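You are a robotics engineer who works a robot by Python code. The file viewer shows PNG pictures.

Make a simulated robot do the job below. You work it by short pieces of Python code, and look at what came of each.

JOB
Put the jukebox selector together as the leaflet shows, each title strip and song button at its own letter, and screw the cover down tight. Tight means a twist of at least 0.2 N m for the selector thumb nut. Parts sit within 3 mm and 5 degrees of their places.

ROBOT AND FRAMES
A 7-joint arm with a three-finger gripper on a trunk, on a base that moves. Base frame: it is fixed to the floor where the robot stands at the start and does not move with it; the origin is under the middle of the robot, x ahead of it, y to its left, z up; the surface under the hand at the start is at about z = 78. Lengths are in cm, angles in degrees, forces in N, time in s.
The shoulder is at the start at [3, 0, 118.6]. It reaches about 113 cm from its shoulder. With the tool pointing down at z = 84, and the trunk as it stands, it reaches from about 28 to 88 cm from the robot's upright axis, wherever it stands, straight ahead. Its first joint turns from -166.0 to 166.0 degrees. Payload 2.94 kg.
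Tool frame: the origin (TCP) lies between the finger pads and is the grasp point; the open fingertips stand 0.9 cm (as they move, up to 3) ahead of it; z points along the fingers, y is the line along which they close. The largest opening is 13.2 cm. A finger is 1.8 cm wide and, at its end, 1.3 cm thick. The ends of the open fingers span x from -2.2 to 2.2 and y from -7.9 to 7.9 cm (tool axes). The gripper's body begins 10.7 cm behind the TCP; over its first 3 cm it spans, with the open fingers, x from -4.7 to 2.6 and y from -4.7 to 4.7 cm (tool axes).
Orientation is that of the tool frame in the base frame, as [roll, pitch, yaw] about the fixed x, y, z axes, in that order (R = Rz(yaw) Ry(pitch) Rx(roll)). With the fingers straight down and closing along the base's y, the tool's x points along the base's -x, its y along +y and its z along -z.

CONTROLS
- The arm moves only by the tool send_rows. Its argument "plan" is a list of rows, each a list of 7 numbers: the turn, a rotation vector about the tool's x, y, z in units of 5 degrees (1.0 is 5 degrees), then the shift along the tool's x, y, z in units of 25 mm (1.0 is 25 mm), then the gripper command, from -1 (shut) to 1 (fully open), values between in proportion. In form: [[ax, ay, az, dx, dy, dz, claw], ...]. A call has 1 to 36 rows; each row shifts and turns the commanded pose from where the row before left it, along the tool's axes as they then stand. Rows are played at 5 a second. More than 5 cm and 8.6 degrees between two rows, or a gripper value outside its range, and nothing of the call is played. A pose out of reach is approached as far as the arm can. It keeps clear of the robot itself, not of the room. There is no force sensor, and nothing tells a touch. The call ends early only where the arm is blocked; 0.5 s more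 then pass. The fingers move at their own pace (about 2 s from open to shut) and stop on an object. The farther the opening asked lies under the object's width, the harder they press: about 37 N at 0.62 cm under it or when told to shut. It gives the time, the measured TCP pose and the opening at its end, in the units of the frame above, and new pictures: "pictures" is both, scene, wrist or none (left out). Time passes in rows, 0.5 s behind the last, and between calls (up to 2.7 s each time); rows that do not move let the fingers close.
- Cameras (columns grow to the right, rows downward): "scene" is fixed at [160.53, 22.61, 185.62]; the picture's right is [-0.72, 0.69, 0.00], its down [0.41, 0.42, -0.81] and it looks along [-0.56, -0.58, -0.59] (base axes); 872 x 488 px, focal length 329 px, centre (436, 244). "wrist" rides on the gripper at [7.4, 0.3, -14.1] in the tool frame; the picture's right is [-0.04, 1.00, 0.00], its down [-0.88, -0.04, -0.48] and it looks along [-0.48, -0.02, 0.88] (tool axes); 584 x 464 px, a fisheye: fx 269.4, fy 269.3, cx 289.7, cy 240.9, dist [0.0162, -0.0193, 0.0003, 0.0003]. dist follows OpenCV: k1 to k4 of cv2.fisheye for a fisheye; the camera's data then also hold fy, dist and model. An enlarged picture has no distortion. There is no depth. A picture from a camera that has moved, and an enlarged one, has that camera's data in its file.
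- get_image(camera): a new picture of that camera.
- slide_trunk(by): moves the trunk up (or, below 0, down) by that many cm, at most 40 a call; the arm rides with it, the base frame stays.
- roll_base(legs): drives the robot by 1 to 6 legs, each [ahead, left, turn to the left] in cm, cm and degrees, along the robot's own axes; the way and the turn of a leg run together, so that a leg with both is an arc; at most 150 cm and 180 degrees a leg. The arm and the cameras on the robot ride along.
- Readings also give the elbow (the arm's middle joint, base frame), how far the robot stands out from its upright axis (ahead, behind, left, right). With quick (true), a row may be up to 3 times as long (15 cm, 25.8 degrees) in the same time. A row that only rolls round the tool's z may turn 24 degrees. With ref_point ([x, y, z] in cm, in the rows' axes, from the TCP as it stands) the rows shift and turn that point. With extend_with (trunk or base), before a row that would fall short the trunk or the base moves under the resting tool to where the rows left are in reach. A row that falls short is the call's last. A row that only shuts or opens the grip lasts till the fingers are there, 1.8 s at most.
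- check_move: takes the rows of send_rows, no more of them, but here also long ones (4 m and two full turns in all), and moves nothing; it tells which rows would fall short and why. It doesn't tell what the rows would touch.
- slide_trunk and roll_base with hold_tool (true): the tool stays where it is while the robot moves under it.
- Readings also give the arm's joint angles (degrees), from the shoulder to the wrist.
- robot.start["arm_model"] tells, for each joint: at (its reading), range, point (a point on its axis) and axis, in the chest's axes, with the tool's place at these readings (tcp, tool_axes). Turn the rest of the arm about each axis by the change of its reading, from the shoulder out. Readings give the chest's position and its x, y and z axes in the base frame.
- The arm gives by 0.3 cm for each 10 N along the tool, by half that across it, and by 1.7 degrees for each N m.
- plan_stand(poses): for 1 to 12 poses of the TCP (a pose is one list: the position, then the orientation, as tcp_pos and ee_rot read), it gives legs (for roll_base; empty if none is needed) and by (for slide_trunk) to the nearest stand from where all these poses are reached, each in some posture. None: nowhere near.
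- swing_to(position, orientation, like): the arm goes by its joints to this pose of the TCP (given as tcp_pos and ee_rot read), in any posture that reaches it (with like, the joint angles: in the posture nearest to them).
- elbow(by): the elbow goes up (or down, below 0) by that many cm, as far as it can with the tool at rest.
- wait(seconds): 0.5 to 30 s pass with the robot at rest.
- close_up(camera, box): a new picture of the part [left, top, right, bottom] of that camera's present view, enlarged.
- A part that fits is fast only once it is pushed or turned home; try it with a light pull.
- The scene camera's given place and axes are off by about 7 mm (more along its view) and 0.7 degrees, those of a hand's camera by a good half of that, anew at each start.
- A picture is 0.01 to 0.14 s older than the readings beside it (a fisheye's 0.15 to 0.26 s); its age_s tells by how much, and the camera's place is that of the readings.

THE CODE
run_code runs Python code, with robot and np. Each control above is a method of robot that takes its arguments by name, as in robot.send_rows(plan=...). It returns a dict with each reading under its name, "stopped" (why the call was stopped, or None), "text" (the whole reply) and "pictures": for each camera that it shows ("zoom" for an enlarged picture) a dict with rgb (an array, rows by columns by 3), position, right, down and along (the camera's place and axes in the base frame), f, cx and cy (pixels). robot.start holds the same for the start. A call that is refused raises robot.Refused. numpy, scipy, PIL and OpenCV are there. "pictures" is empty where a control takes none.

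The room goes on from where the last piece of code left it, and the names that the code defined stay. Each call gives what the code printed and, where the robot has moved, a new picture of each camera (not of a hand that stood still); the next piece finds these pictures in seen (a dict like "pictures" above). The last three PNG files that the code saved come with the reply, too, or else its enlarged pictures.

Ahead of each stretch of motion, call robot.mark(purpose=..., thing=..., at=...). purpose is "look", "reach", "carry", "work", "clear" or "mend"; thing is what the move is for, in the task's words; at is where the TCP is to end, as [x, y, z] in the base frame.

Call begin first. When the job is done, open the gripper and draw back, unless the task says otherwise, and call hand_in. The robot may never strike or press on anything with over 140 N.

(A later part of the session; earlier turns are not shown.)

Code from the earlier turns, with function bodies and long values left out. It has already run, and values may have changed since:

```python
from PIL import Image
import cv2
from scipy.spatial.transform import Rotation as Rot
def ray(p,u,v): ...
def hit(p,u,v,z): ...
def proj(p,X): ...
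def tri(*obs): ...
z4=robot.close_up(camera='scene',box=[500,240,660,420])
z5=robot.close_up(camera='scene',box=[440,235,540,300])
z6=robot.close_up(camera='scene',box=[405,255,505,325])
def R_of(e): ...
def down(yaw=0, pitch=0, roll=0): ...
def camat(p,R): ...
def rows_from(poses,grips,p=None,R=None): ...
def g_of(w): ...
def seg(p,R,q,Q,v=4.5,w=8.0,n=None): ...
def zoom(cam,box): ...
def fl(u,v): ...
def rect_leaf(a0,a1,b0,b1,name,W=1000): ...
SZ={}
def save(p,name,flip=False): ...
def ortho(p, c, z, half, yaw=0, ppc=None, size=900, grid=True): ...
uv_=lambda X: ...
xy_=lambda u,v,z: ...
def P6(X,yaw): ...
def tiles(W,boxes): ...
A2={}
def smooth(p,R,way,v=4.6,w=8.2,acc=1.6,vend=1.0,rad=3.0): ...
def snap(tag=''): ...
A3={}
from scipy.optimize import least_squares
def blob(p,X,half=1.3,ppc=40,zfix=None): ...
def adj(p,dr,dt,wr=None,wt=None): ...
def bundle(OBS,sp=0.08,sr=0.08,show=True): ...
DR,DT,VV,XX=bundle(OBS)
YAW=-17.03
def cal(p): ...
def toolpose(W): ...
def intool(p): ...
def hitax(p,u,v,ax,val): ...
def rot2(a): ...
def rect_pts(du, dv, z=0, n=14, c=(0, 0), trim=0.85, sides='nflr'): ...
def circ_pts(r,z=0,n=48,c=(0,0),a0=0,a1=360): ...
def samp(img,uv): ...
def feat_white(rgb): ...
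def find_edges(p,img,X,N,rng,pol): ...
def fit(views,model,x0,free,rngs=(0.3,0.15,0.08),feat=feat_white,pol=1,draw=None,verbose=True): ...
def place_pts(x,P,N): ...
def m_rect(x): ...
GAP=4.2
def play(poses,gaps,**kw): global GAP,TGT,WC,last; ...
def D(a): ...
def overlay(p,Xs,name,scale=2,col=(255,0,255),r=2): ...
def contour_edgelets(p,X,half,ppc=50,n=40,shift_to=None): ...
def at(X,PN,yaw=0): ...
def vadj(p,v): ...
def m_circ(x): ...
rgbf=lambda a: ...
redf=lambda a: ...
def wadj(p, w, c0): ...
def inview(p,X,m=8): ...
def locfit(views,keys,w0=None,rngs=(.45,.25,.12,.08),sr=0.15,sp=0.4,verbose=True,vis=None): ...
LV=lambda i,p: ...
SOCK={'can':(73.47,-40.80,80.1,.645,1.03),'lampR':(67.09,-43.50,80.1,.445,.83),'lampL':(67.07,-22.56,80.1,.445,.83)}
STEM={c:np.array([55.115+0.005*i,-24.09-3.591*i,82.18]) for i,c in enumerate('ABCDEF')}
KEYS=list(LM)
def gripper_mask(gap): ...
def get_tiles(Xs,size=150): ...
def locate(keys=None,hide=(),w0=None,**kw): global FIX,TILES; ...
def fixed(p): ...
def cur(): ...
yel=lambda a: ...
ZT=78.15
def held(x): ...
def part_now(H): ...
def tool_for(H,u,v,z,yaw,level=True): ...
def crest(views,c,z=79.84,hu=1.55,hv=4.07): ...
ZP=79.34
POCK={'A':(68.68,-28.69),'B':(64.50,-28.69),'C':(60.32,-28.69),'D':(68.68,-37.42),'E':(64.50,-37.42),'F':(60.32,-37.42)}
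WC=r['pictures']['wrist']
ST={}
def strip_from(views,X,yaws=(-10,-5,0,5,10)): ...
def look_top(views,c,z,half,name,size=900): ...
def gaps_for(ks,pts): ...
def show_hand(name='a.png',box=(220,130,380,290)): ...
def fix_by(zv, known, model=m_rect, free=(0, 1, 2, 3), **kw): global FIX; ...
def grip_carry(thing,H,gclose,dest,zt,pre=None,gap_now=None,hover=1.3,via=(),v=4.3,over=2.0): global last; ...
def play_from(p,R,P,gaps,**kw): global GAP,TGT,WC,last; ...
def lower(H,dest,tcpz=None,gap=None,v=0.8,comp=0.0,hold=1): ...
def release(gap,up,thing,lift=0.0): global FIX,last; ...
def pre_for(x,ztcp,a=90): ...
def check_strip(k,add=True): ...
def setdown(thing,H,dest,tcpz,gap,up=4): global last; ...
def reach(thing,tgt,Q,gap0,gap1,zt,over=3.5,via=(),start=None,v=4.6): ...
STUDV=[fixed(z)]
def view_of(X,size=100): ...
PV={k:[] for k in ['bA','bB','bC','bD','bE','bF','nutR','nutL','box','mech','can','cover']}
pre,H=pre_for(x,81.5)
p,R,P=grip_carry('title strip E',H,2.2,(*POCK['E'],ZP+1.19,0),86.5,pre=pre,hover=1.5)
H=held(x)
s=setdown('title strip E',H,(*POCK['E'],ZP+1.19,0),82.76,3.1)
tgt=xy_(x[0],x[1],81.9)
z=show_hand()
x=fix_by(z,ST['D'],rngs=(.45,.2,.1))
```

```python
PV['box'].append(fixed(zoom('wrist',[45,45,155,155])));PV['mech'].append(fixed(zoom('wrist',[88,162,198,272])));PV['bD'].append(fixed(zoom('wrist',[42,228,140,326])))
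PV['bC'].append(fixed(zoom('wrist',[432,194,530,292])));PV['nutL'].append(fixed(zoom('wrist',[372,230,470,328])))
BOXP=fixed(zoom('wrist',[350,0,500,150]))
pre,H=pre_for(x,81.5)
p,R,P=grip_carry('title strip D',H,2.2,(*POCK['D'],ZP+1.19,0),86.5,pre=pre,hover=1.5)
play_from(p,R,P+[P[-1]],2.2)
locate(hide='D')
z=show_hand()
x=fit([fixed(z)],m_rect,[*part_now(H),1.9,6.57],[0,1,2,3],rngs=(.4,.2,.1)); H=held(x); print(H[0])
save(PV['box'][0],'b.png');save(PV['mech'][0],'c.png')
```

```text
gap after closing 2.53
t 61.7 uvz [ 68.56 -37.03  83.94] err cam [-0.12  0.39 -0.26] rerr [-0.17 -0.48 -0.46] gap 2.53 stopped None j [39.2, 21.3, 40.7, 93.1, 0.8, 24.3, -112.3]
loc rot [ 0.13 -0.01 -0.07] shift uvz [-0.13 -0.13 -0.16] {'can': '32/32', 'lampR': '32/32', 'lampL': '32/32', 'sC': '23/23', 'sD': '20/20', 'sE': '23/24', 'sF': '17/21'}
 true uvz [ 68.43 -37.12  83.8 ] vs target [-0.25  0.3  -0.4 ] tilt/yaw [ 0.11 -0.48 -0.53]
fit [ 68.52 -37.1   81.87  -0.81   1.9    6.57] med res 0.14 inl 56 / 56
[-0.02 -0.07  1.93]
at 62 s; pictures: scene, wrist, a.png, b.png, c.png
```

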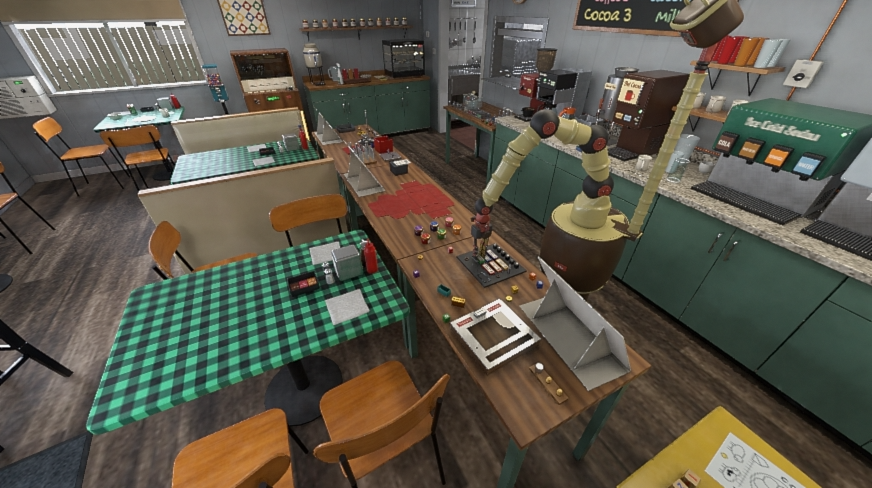

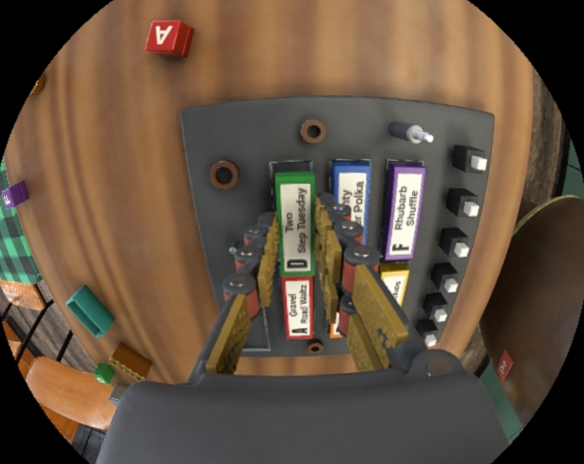

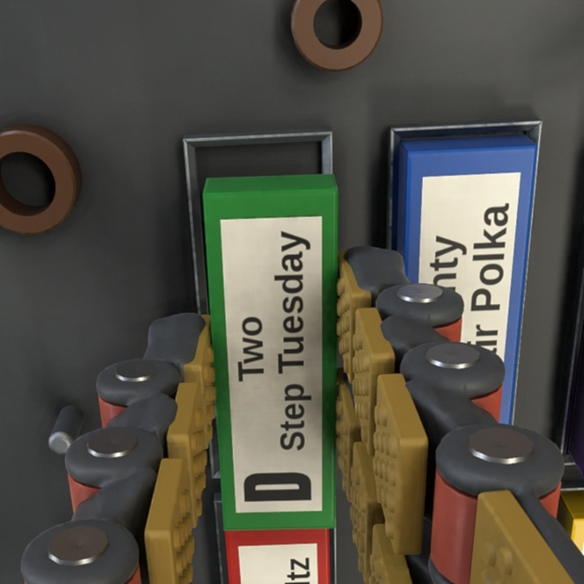

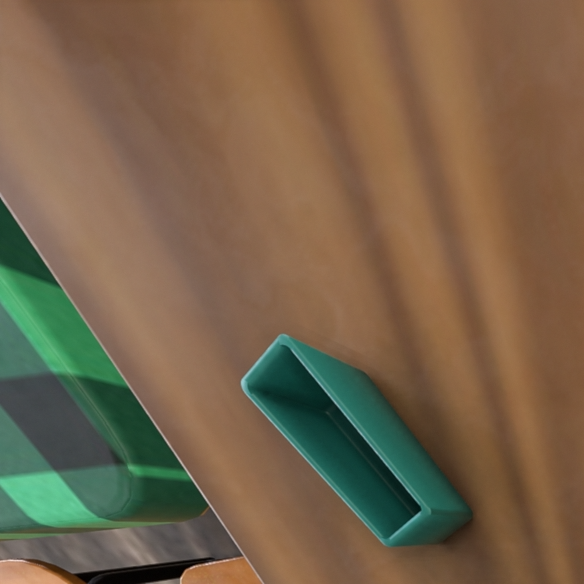

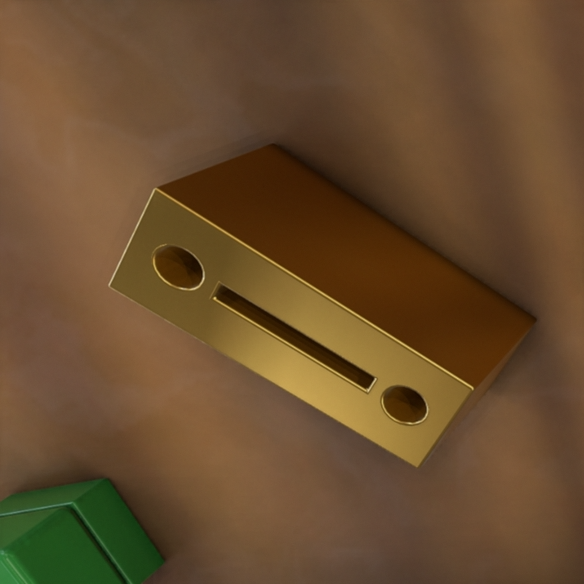

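```python
check_strip('F');check_strip('A')
lower(H,(*POCK['D'],ZP+1.19,0),82.85)
locate(hide='D')
z=show_hand()
x=fit([fixed(z)],m_rect,[*part_now(H),1.9,6.57],[0,1,2,3]); H=held(x); print(H[0])
def cuboid(obs,x0):
    # obs: (view,(su,sv,top),(px,py)); x=(u,v,ztop,yaw,du,dv)
    def fun(x):
        return np.concatenate([proj(p,xy_(x[0],x[1],x[2] if s[2] else ZT)+rot2(YAW+x[3])@np.array([s[0]*x[4]/2,s[1]*x[5]/2,0]))-uv for p,s,uv in obs])
    s=least_squares(fun,x0); print('cuboid',s.x,'res',np.abs(s.fun).max().round(1)); return s.x
b=PV['box'][0]; b3=LV(3,A3['box'])
xbox=cuboid([(b,(-1,-1,1),(283,333)),(b,(1,-1,1),(240,384)),(b,(1,1,1),(386,548)),(b,(-1,1,1),(429,511)),(b,(-1,1,0),(473,517)),(b,(-1,-1,0),(366,371))],[94,-26,80.7,25,2.8,6])
m=PV['mech'][0]
xmech=cuboid([(m,(-1,-1,1),(156,188)),(m,(1,-1,1),(109,286)),(m,(1,1,1),(418,467)),(m,(-1,1,1),(474,388)),(m,(-1,-1,0),(274,143)),(m,(-1,1,0),(536,320))],[92,-17,81.2,48,2,6])
look_top([b,b3],xbox[:2],xbox[2],4.5,'b.png',600)
look_top([m,b3],xmech[:2],xmech[2],4.5,'c.png',600)
```

```text
strip F off [-0.02  0.02  0.15  0.15]
strip A off [-0.05 -0.07  0.16  0.15]
t 62.4 uvz [ 68.69 -37.34  83.03] err cam [0.08 0.1  0.18] read [0.29 0.03 0.11] rerr [-0.22  0.11  0.24] [-0.19  0.06  0.25] gap 2.53 stopped None j [39.2, 22.8, 40.8, 92.0, -0.4, 24.1, -112.3]
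loc rot [ 0.1  -0.37 -0.41] shift uvz [-0.23 -0.08  0.16] {'can': '32/32', 'lampR': '32/32', 'lampL': '32/32', 'sC': '23/24', 'sD': '20/20', 'sE': '21/23', 'sF': '16/20', 'lF': '32/32', 'lA': '40/40'}
 true uvz [ 68.59 -37.37  83.22] vs target [-0.01  0.07  0.37] tilt/yaw [-0.04 -0.28 -0.17]
fit [ 68.68 -37.34  81.27  -0.18   1.9    6.57] med res 0.11 inl 56 / 56
[-0.03 -0.07  1.94]
cuboid [ 94.06 -26.13  81.07  23.59   2.56   5.73] res 1.7
cuboid [ 92.12 -16.85  81.24  44.87   2.11   5.46] res 1.1
at 62 s; pictures: scene, wrist, a.png, b.png, c.png
```

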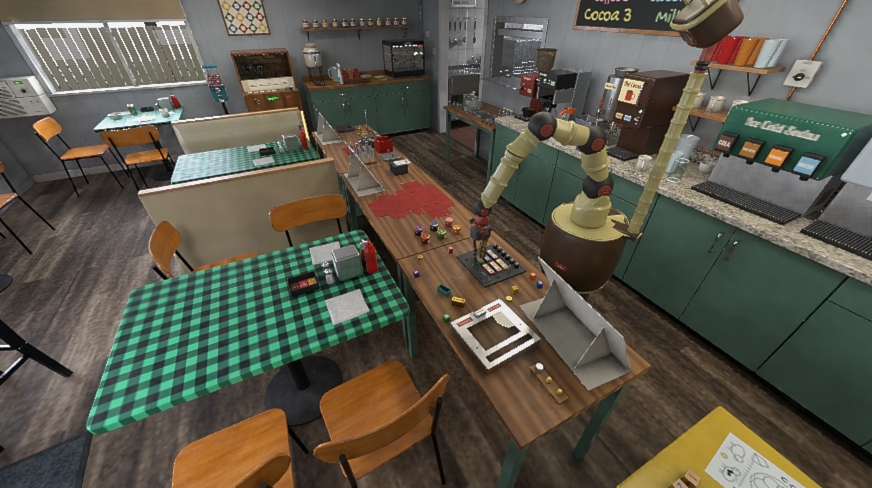

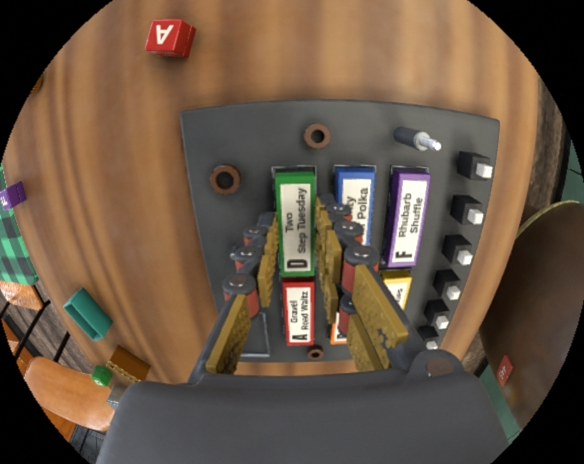

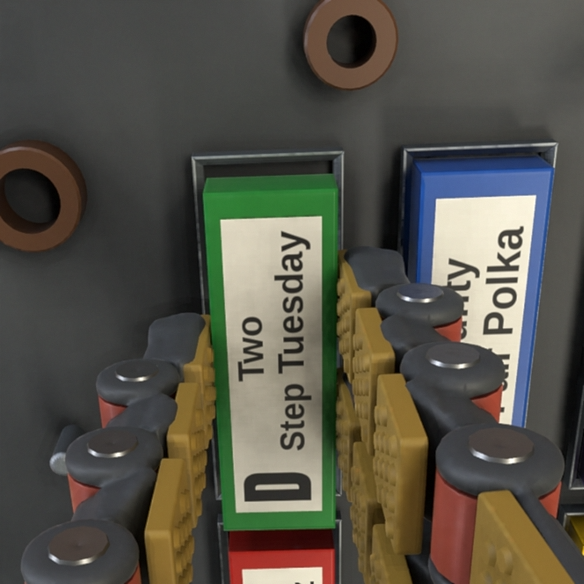

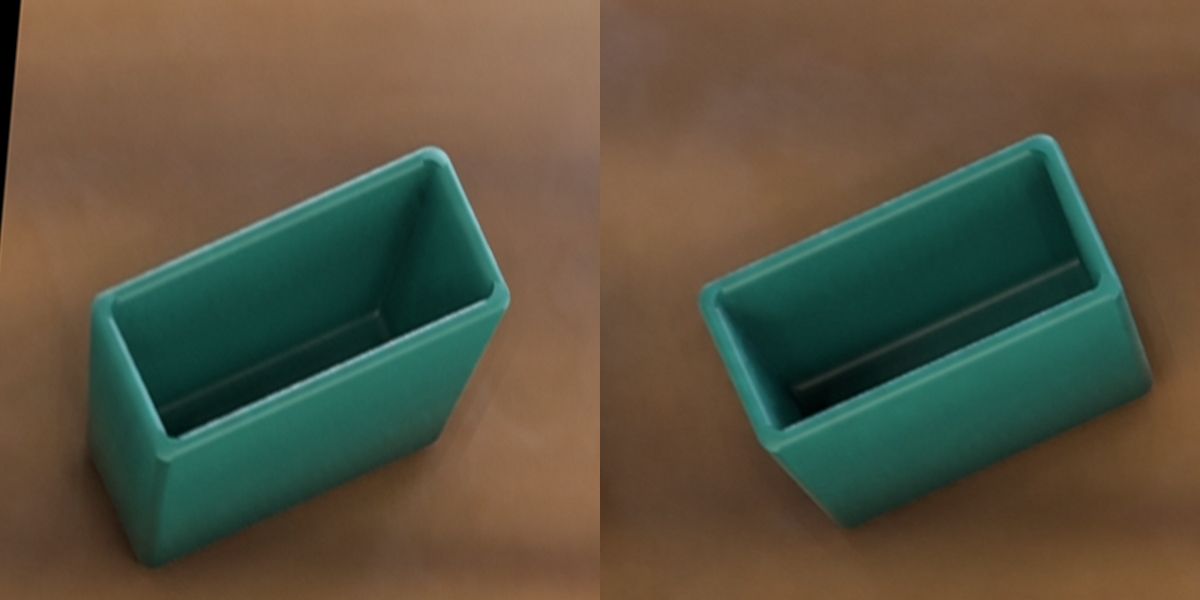

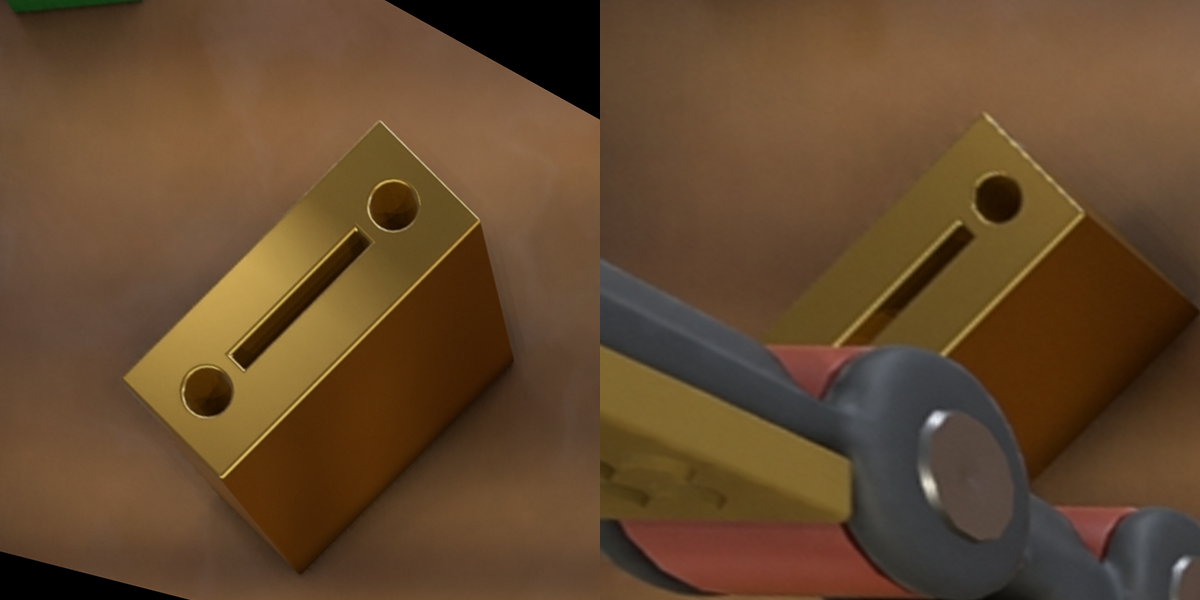

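```python
Z5=z5['pictures']['zoom'];Z6=z6['pictures']['zoom'];Z4=z4['pictures']['zoom']
so=[(Z5,(260,176),xy_(73.47,-40.8,80.1)),(Z5,(319,128),xy_(67.09,-43.5,80.1)),(Z5,(498,307),xy_(67.07,-22.56,80.1)),(Z5,(394,50),XX['studR']),(Z5,(585,226),XX['studL']),(Z5,(476,69),xy_(*STEM['F'])),(Z5,(639,213),xy_(*STEM['A'])),
(Z6,(254,126),xy_(*ST['B'][:3])),(Z6,(374,78),xy_(*ST['E'][:3])),(Z6,(458,205),xy_(*ST['A'][:3])),(Z6,(537,182),xy_(80.5,-26.55,79.33)),(Z6,(629,294),xy_(*ST['D'][:3])),(Z6,(461,312),xy_(92.17,-16.9,81.24))]
def sfun(x): return np.r_[np.concatenate([(proj(adj(p,x[:3],x[3:]),X)-uv)/2 for p,uv,X in so]),x[:3]/0.7,x[3:]/[.7,.7,1.5]]
s=least_squares(sfun,np.zeros(6),loss='soft_l1'); SX=s.x; print(SX,s.fun.round(1))
scal=lambda p: adj(p,SX[:3],SX[3:])
L=scal(SZ['lamps']); c2=LV(2,A2['cover'])
for n,a,b in[('can',(330,133),(424,386)),('l1',(409,228),(451,398)),('l2',(496,328),(478,413))]:
    X,r=tri((L,*a),(c2,*b)); print(n,uv_(X),r)
for uv in[(247,147),(318,105),(567,392),(493,435)]: print([uv_(hit(L,*uv,zz)) for zz in(79.35,)])
print(uv_(hit(L,490,447,ZT)),uv_(hit(L,247,160,ZT)))
im=cv2.resize(c2['rgb'][320:450,370:520],None,fx=6,fy=6,interpolation=cv2.INTER_CUBIC);Image.fromarray(im).save('a.png')
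look_top([L],(84,32),79.35,9,'b.png',900)
```

```text
[-0.36  0.05  0.23  0.2   0.15  0.87] [ 0.2  0.1 -0.1  0.1 -0.2  0.4  0.3 -0.1 -0.   0.2  0.  -0.4 -0.5  0.2 -0.2  0.3 -0.4  0.   0.7 -0.2  0.2 -0.6  0.   0.4  0.1 -0.4 -0.5  0.1  0.3
  0.3  0.2  0.6]
can [83.45 24.41 81.8 ] [0.02 0.02]
l1 [83.35 29.23 81.43] [0.01 0.01]
l2 [83.26 34.22 81.4 ] [0.02 0.02]
[array([85.69, 22.23, 79.35])]
[array([81.5 , 22.04, 79.35])]
[array([81.45, 36.91, 79.35])]
[array([85.42, 36.88, 79.35])]
[85.19 36.84 78.15] [85.43 22.21 78.15]
at 62 s; pictures: a.png, b.png
```

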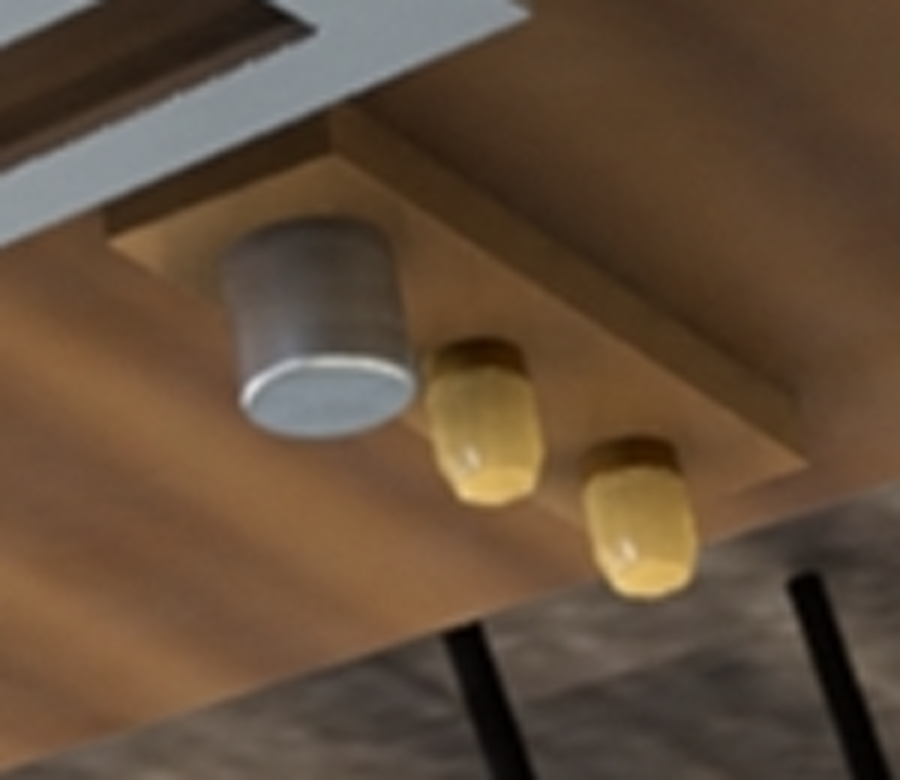

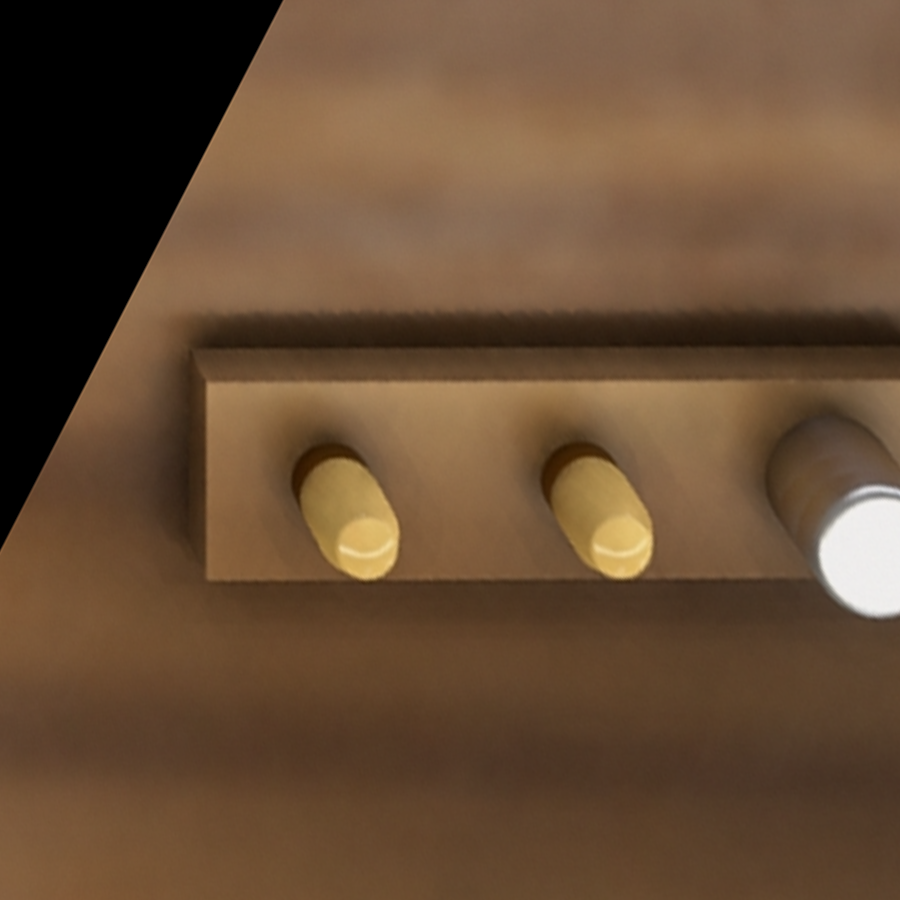

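```python
s=setdown('title strip D',H,(*POCK['D'],ZP+1.19,0),82.76,3.1)
KEYS.remove('D')
tgt=xy_(83.45,24.4,86.2)
reach('silver can',tgt,D(90),3.1,4.2,90,over=2,start=s,via=[(xy_(82,-10,90),None)])
z=show_hand(box=(215,130,375,290))
save(zoom('scene',[455,235,535,292]),'b.png')
```

```text
step: read z 82.78
released 3.12 64.0
t 68.8 uvz [83.31 24.27 85.84] err cam [-0.14 -0.13 -0.36] rerr [-0.08  0.34  0.43] gap 4.14 stopped None j [-16.7, 51.1, 22.0, 55.5, 0.1, 51.4, -56.7]
at 69 s; pictures: scene, wrist, a.png, b.png
```

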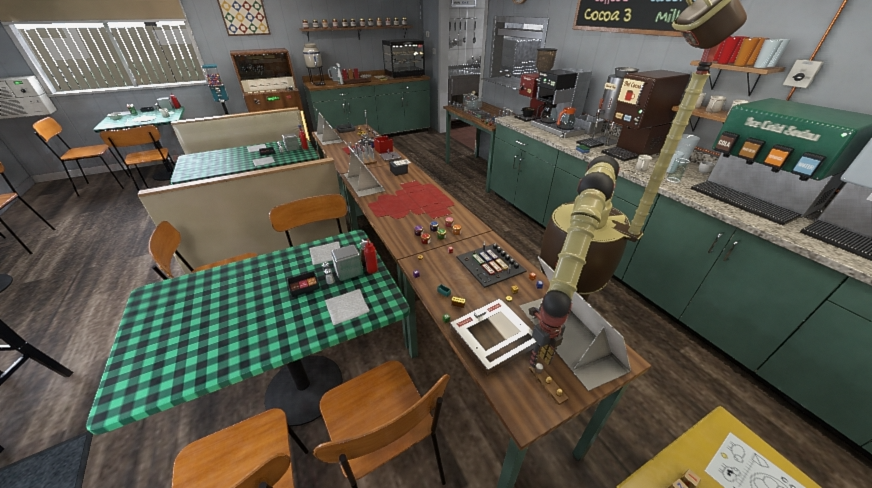

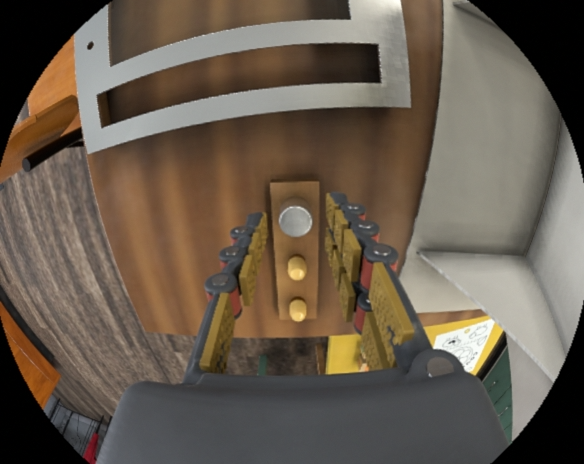

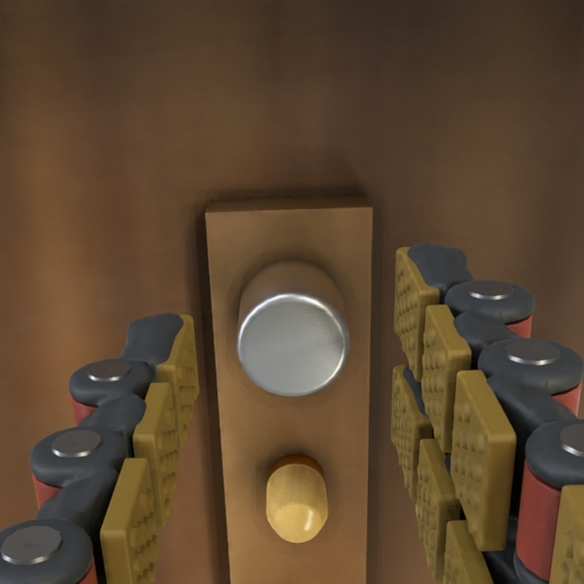

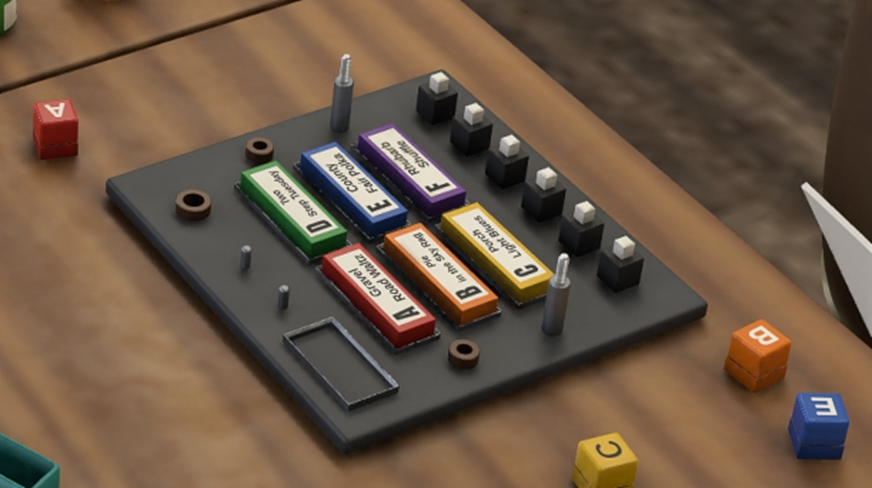

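```python
FIX=None
zh=zoom('wrist',[215,170,375,330]); zc=zoom('wrist',[246,175,344,273]); zl=zoom('wrist',[248,240,346,338])
COV=[zoom('wrist',[60,0,240,180]),zoom('wrist',[250,0,430,180])]
save(zc,'a.png');save(zl,'b.png');save(zh,'c.png')
c=cal(WC)
for uv in[(271,182),(319,181),(279,320),(316,319)]: print(uv_(hit(c,*uv,79.1)))
xh=fit([cal(zh)],m_rect,[83.4,29.3,79.1,0,4.0,14.9],[0,1,3,4,5],feat=redf,pol=0,rngs=(.4,.2,.1))
xs=fit([L],m_rect,[83.4,29.4,79.1,0,4.0,14.9],[0,1,3,4,5],feat=redf,pol=0,rngs=(.3,.2,.1))
bl=lambda a:a[...,2].astype(np.float32)
xc=fit([cal(zc)],m_circ,[*uv_(hit(c,295,220,81.8)),1.25],[0,1,3],feat=bl,pol=1,rngs=(.2,.1,.06))
xc2=fit([L],m_circ,[83.45,24.41,81.8,1.2],[0,1,3],feat=bl,pol=1,rngs=(.2,.1,.06))
```

```text
[85.28 22.09 79.1 ]
[81.38 22.13 79.1 ]
[85.42 37.22 79.1 ]
[81.39 37.24 79.1 ]
fit [83.35 29.57 79.1   0.06  4.01 14.84] med res 0.15 inl 44 / 44
fit [83.26 29.33 79.1   0.21  3.97 14.97] med res 0.12 inl 53 / 54
fit [83.4  24.55 81.8   1.22] med res 0.96 inl 24 / 45
fit [83.47 24.41 81.8   1.24] med res 0.35 inl 43 / 45
at 69 s; pictures: a.png, b.png, c.png
```

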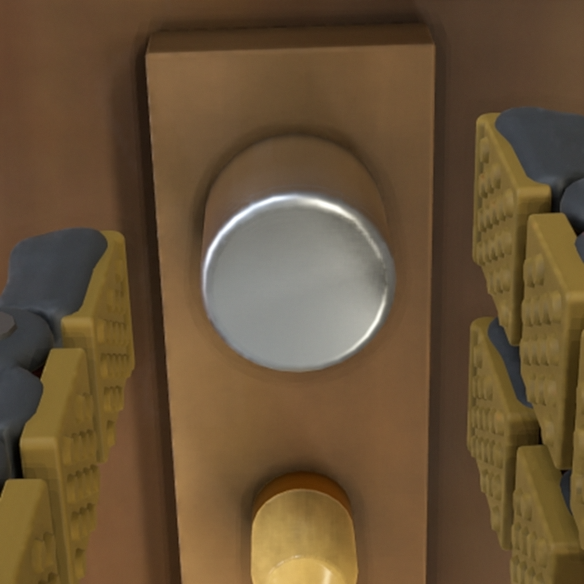

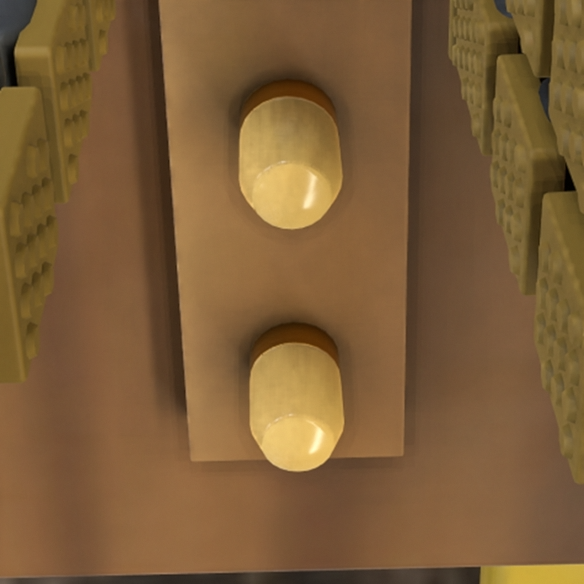

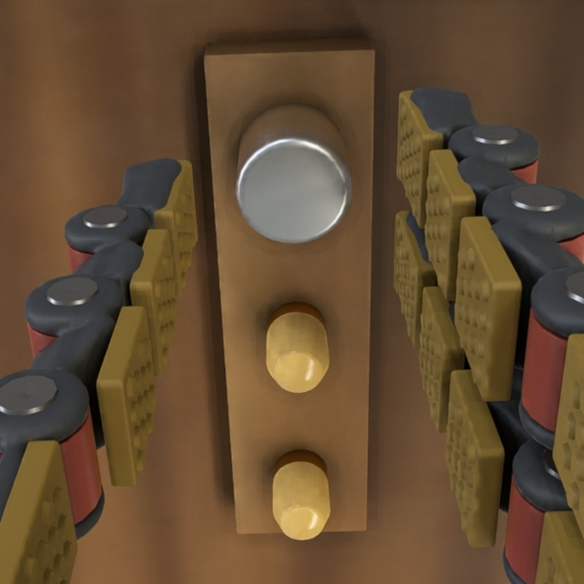

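```python
czc=cal(zc); czl=cal(zl)
print('can base near',uv_(hit(czc,294,134,79.1)),'top near/far',uv_(hit(czc,297,193,81.8)),uv_(hit(czc,300,371,81.8)),'sides',uv_(hit(czc,201,280,81.75)),uv_(hit(czc,397,280,81.75)))
print('lamp1 base near',uv_(hit(czl,288,79,79.1)),'top',uv_(hit(czl,291,196,81.45)),'sides',uv_(hit(czl,238,160,81)),uv_(hit(czl,342,160,81)))
print('lamp2 base near',uv_(hit(czl,294,322,79.1)),'top',uv_(hit(czl,297,443,81.45)))
tgt=xy_(83.38,24.55,83.0)
robot.mark(purpose='reach',thing='silver can',at=tgt.tolist())
P,_=smooth(*cur(),[(tgt,D(90))],v=1.3,vend=0.25)
play(P+[P[-1]]*2,[4.2]*(len(P)+1)+[2.0])
zc=show_hand(box=(246,185,344,283))
save(zoom('scene',[520,345,570,385]),'b.png')
```

```text
can base near [83.31 23.39 79.1 ] top near/far [83.33 23.28 81.8 ] [83.35 25.79 81.8 ] sides [84.6  24.45 81.75] [82.06 24.54 81.75]
lamp1 base near [83.32 28.92 79.1 ] top [83.35 29.59 81.45] sides [84.14 29.21 81.  ] [82.56 29.26 81.  ]
lamp2 base near [83.32 33.93 79.1 ] top [83.35 34.54 81.45]
t 71.2 uvz [83.33 24.85 82.95] err cam [-0.05  0.3  -0.05] read [ 0.07  0.02 -0.1 ] rerr [0.11 0.46 0.  ] [ 0.02  0.41 -0.17] gap 2.55 stopped None j [-16.9, 54.0, 22.0, 53.9, 0.2, 50.1, -56.1]
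at 71 s; pictures: scene, wrist, a.png, b.png
```

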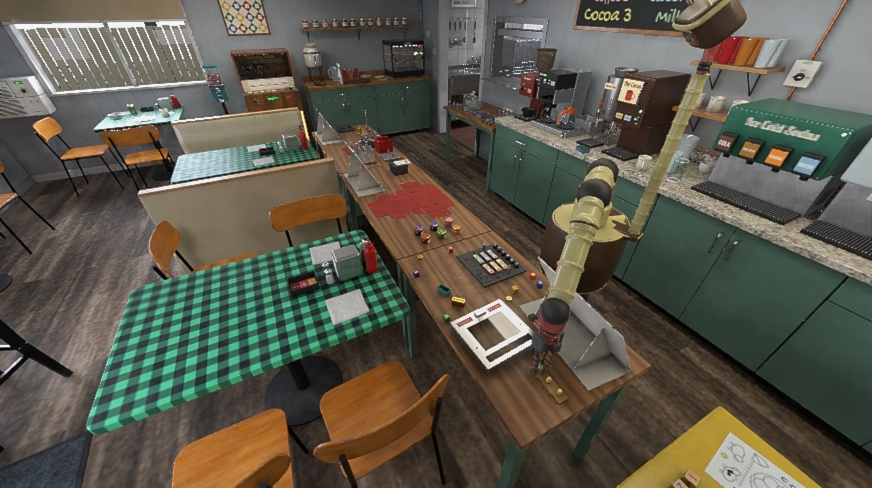

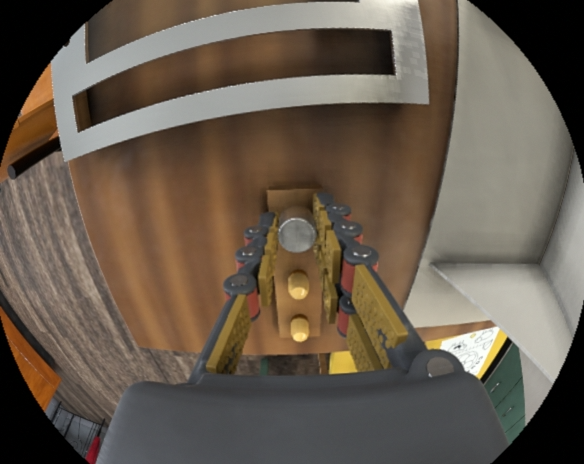

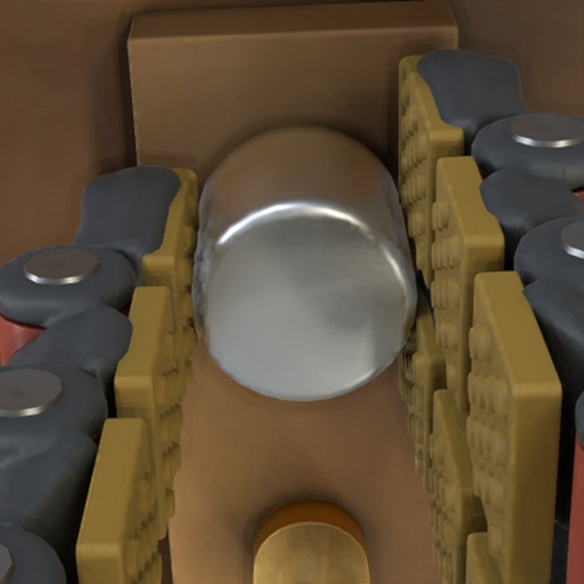

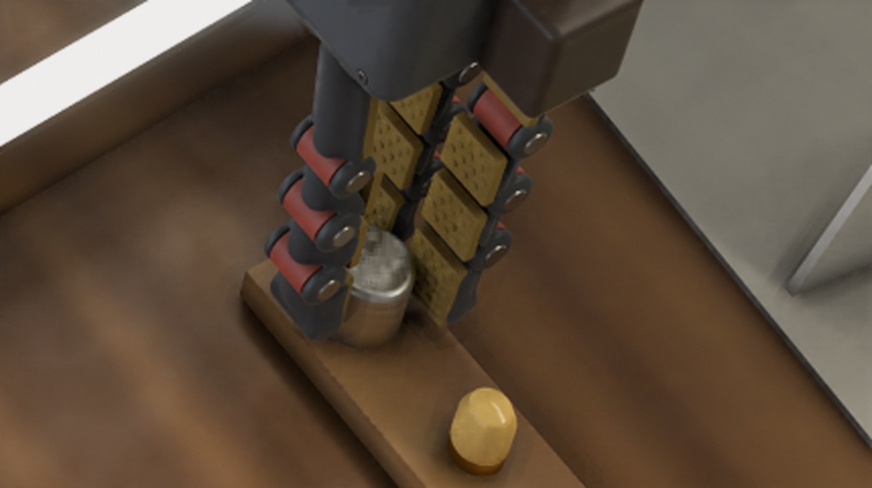

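```python
zh2=zoom('wrist',[215,175,385,345])
xh2=fit([cal(zh2)],lambda x:place_pts(x,*rect_pts(x[4],x[5],sides='lr',trim=.5)),xh,[1,2],feat=redf,pol=0,rngs=(.4,.2,.1))
q=intool(zc)
for zt in(1.15,):
    print('far top',hit(q,307,400,zt),'near top',hit(q,305,201,zt),'left',hit(q,197,295,zt+.08),'right',hit(q,417,295,zt+.08),'base near',hit(q,305,125,zt+2.7))
CAN0=zc
H=(np.array([0.0,0.0,1.15]),D(90).inv()*Rot.from_euler('z',YAW,degrees=True))
q,Q=tool_for(H,73.47,-40.80,80.1+2.7,0)
robot.mark(purpose='carry',thing='silver can',at=q.tolist())
p,R=cur()
hov=q+[0,0,2.3]
P1=[(p+[0,0,h],R) for h in(0.4,1.2)]
P,_=smooth(P1[-1][0],R,[(np.r_[p[:2],91],None),(xy_(82,-12,91),Q),(np.r_[hov[:2],89],Q),(hov,None)],v=4.5,vend=0.5,rad=1.6)
play(P1+P+[P[-1]],2.0)
locate(hide=['can'])
zc=show_hand(box=(246,185,344,283))
save(zoom('scene',[450,240,500,280]),'b.png')
```

```text
fit [83.35 30.06 78.7   0.06  4.01 14.84] med res 0.16 inl 15 / 15
far top [-1.24 -0.04  1.15] near top [1.26 0.01 1.15] left [ 0.13 -1.23  1.23] right [0.03 1.23 1.23] base near [1.13 0.07 3.85]
t 76.8 uvz [ 73.57 -40.85  85.96] err cam [ 0.1  -0.05 -0.29] read [ 0.19 -0.18 -0.3 ] rerr [ 0.12 -0.27  0.1 ] [ 0.1  -0.35  0.03] gap 2.55 stopped None j [40.9, 25.8, 36.7, 85.1, 0.7, 31.9, -114.3]
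loc rot [-0.08 -0.09 -0.1 ] shift uvz [-0.14 -0.15 -0.07] {'lampR': '32/32', 'sB': '16/16', 'sC': '24/24', 'sD': '20/20', 'sE': '23/24', 'sF': '19/21', 'lF': '39/40'}
 true uvz [ 73.48 -41.01  85.88] vs target [ 0.01 -0.21 -0.37] tilt/yaw [ 0.15 -0.33 -0.  ]
at 77 s; pictures: scene, wrist, a.png, b.png
```

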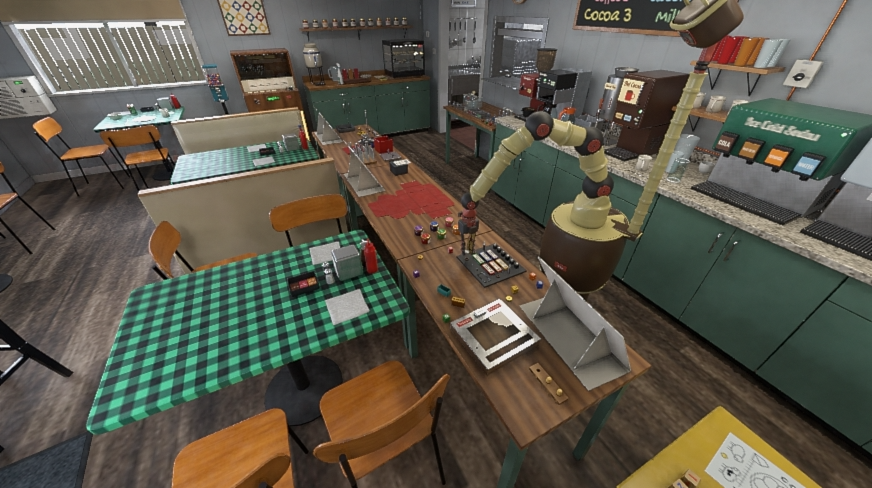

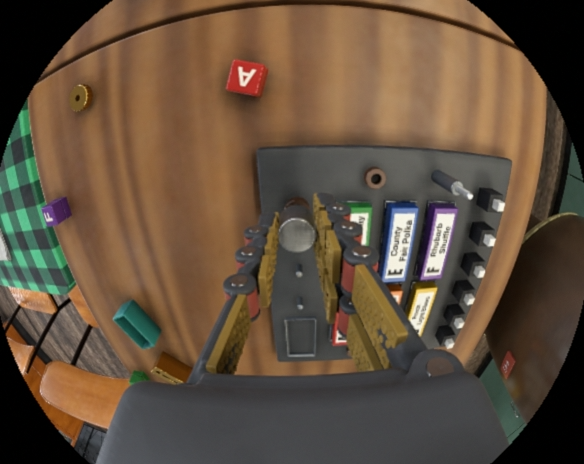

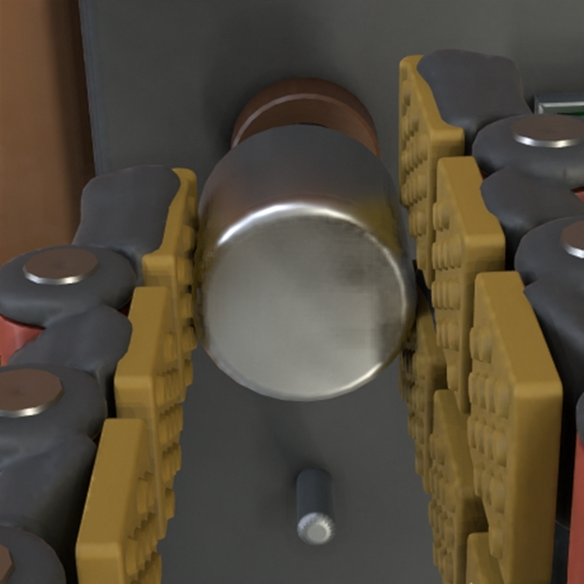

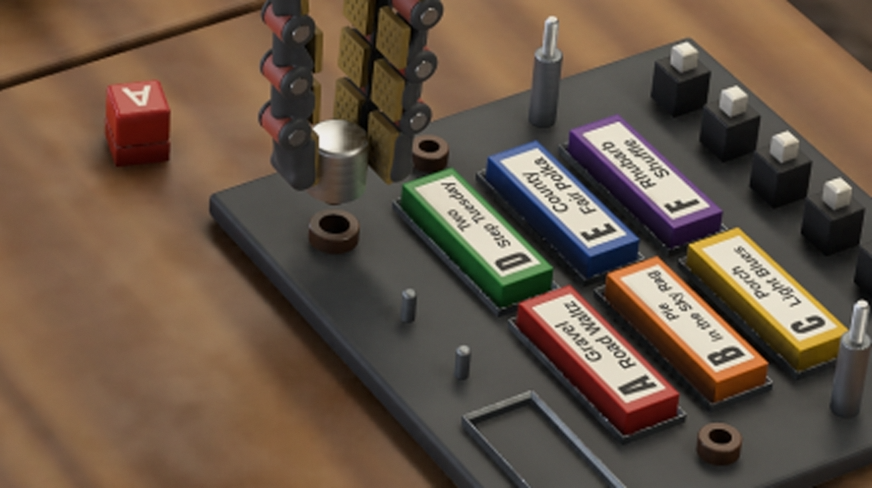

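```python
def arc_check(zv,k,a0=215,a1=325):
    u,v,z_,ri,ro=SOCK[k]
    return fit([fixed(zv)],lambda x:place_pts([x[0],x[1],x[2],0],*circ_pts(x[3],a0=a0,a1=a1,n=24)),[u,v,z_,ro-0.02],[0,1],feat=redf,pol=0,rngs=(.12,.07))
arc_check(zc,'can')
check_strip('E')
PV['bA'].append(view_of(hit(fixed(WC),247,77,80.8)))
print('pin',uv_(hit(fixed(zc),315,528,80.6)))
H=(np.array([0.0,0.05,3.6]),H[1])   # centre of the can's underside
lower(H,(73.47,-40.80,80.1+0.95,0),comp=0.15)
locate(hide=['can'])
zc=show_hand(box=(246,185,344,283)); print(part_now(H))
save(zoom('scene',[450,240,500,280]),'b.png')
```

```text
fit [ 73.39 -40.83  80.1    1.01] med res 0.6 inl 15 / 24
strip E off [-0.07  0.    0.11  0.11]
pin [ 73.45 -35.07  80.6 ]
t 78.1 uvz [ 73.4  -40.61  84.69] err cam [-0.12  0.19  0.19] read [-0.03 -0.08  0.25] rerr [-0.12  0.1   0.1 ] [-0.07  0.12  0.03] gap 2.55 stopped None j [40.6, 26.9, 37.2, 84.7, -0.2, 30.9, -113.4]
loc rot [-0.1  -0.07 -0.11] shift uvz [-0.2  -0.17 -0.1 ] {'lampR': '32/32', 'sB': '11/11', 'sC': '21/21', 'sD': '18/18', 'sE': '22/24', 'sF': '17/20', 'lF': '38/40', 'lE': '23/23'}
 true uvz [ 73.23 -40.79  84.58] vs target [-0.29  0.01  0.08] tilt/yaw [-0.22 -0.04 -0.01]
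[ 73.19 -40.81  80.98  -0.01]
at 78 s; pictures: scene, wrist, a.png, b.png
```

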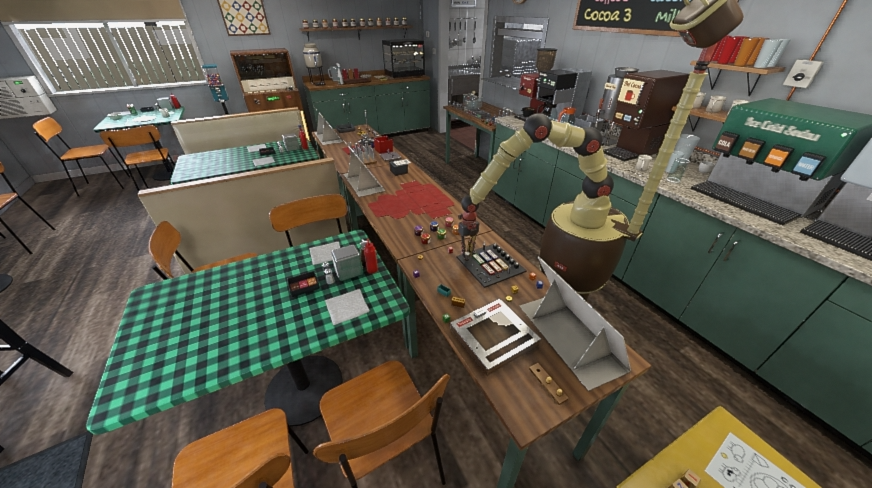

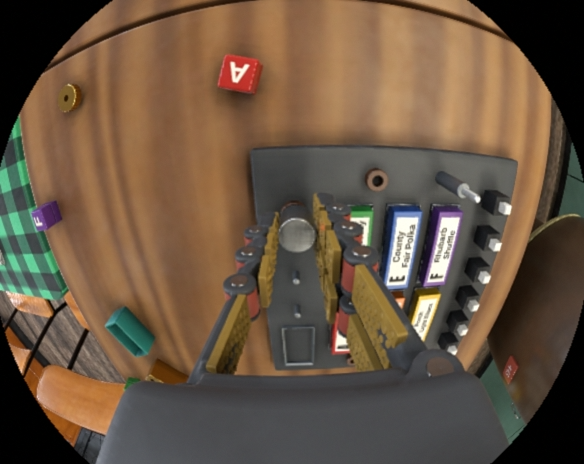

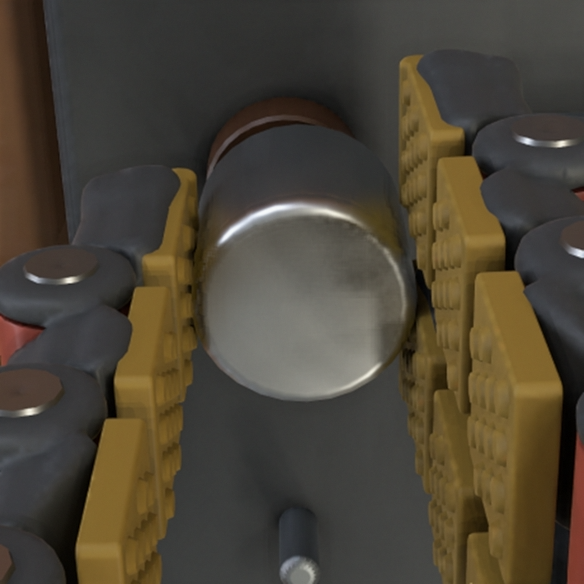

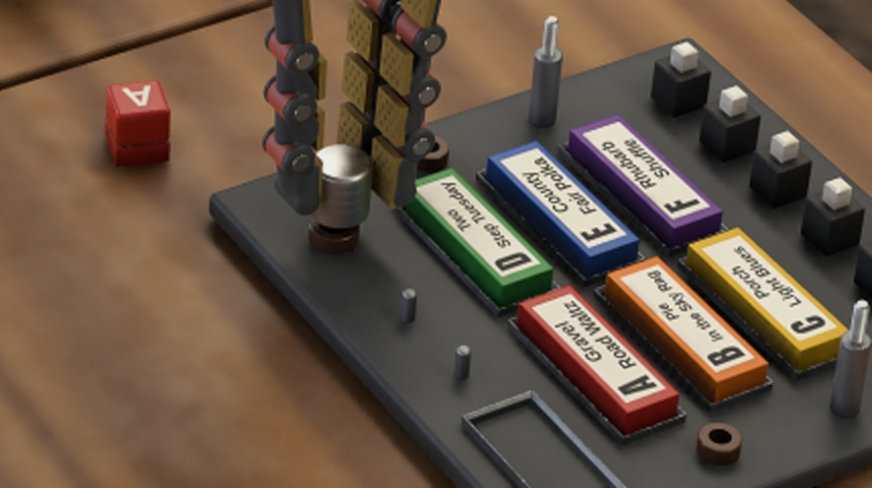

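```python
def step(H,dest,gap=None,hold=1,hide=(),box=(246,185,344,283),n=1):
    q,Q=tool_for(H,*dest)
    P=seg(*cur(),q,Q,n=n)
    play(P+[P[-1]]*hold,GAP if gap is None else gap)
    locate(hide=hide)
    print('part',part_now(H),'off',part_now(H)-dest)
    return show_hand(box=box)
zc=step(H,(73.44,-40.80,80.1+0.8,0),hide=['can'])
arc_check(zc,'can',235,315)
```

```text
t 78.6 uvz [ 73.6  -40.7   84.66] err cam [0.11 0.1  0.16] read [ 0.21 -0.05  0.05] rerr [ 0.38  0.16 -0.08] [0.47 0.17 0.03] gap 2.55 stopped None j [40.7, 27.5, 37.0, 84.1, 0.5, 31.6, -114.0]
loc rot [-0.4  -0.01 -0.01] shift uvz [-0.24 -0.03 -0.07] {'lampR': '32/32', 'sB': '16/16', 'sC': '21/21', 'sD': '17/19', 'sE': '23/24', 'sF': '19/21', 'lF': '36/40', 'lE': '23/23'}
 true uvz [ 73.4  -40.83  84.54] vs target [-0.09 -0.03  0.04] tilt/yaw [-0.06  0.14 -0.1 ]
part [ 73.34 -40.83  80.94  -0.1 ] off [-0.1  -0.03  0.04 -0.1 ]
fit [ 73.43 -40.8   80.1    1.01] med res 0.21 inl 14 / 21
at 79 s; pictures: scene, wrist, a.png
```

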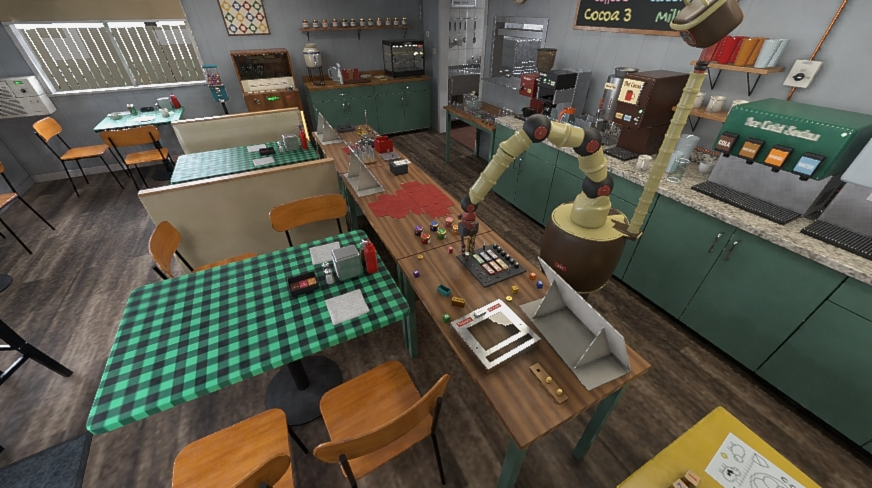

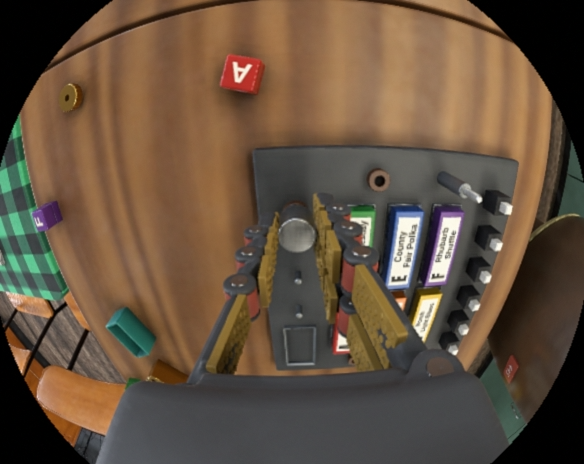

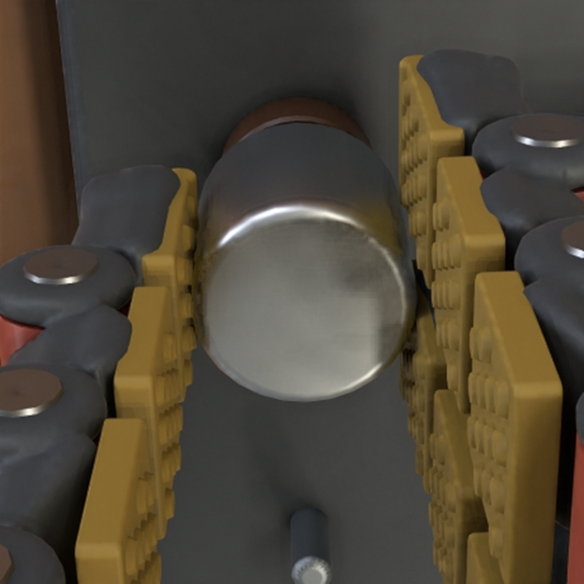

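```python
zc=step(H,(73.45,-40.80,80.1,0),hide=['can'],n=3)
save(zoom('scene',[455,250,485,272]),'b.png')
```

```text
t 79.7 uvz [ 73.5  -40.74  84.17] err cam [-0.    0.06  0.47] read [0.21 0.05 0.51] rerr [0.31 0.44 0.18] [0.34 0.42 0.03] gap 2.55 stopped None j [40.5, 28.3, 37.0, 83.6, 0.0, 31.4, -113.4]
loc rot [-0.08 -0.13 -0.16] shift uvz [-0.13 -0.08 -0.1 ] {'lampR': '32/32', 'sB': '11/11', 'sC': '23/23', 'sD': '19/20', 'sE': '19/20', 'sF': '22/24', 'lF': '36/40', 'lE': '22/22'}
 true uvz [ 73.43 -40.82  84.07] vs target [-0.07 -0.02  0.37] tilt/yaw [0.13 0.35 0.02]
part [ 73.36 -40.82  80.47   0.02] off [-0.09 -0.02  0.37  0.02]
at 80 s; pictures: scene, wrist, a.png, b.png
```

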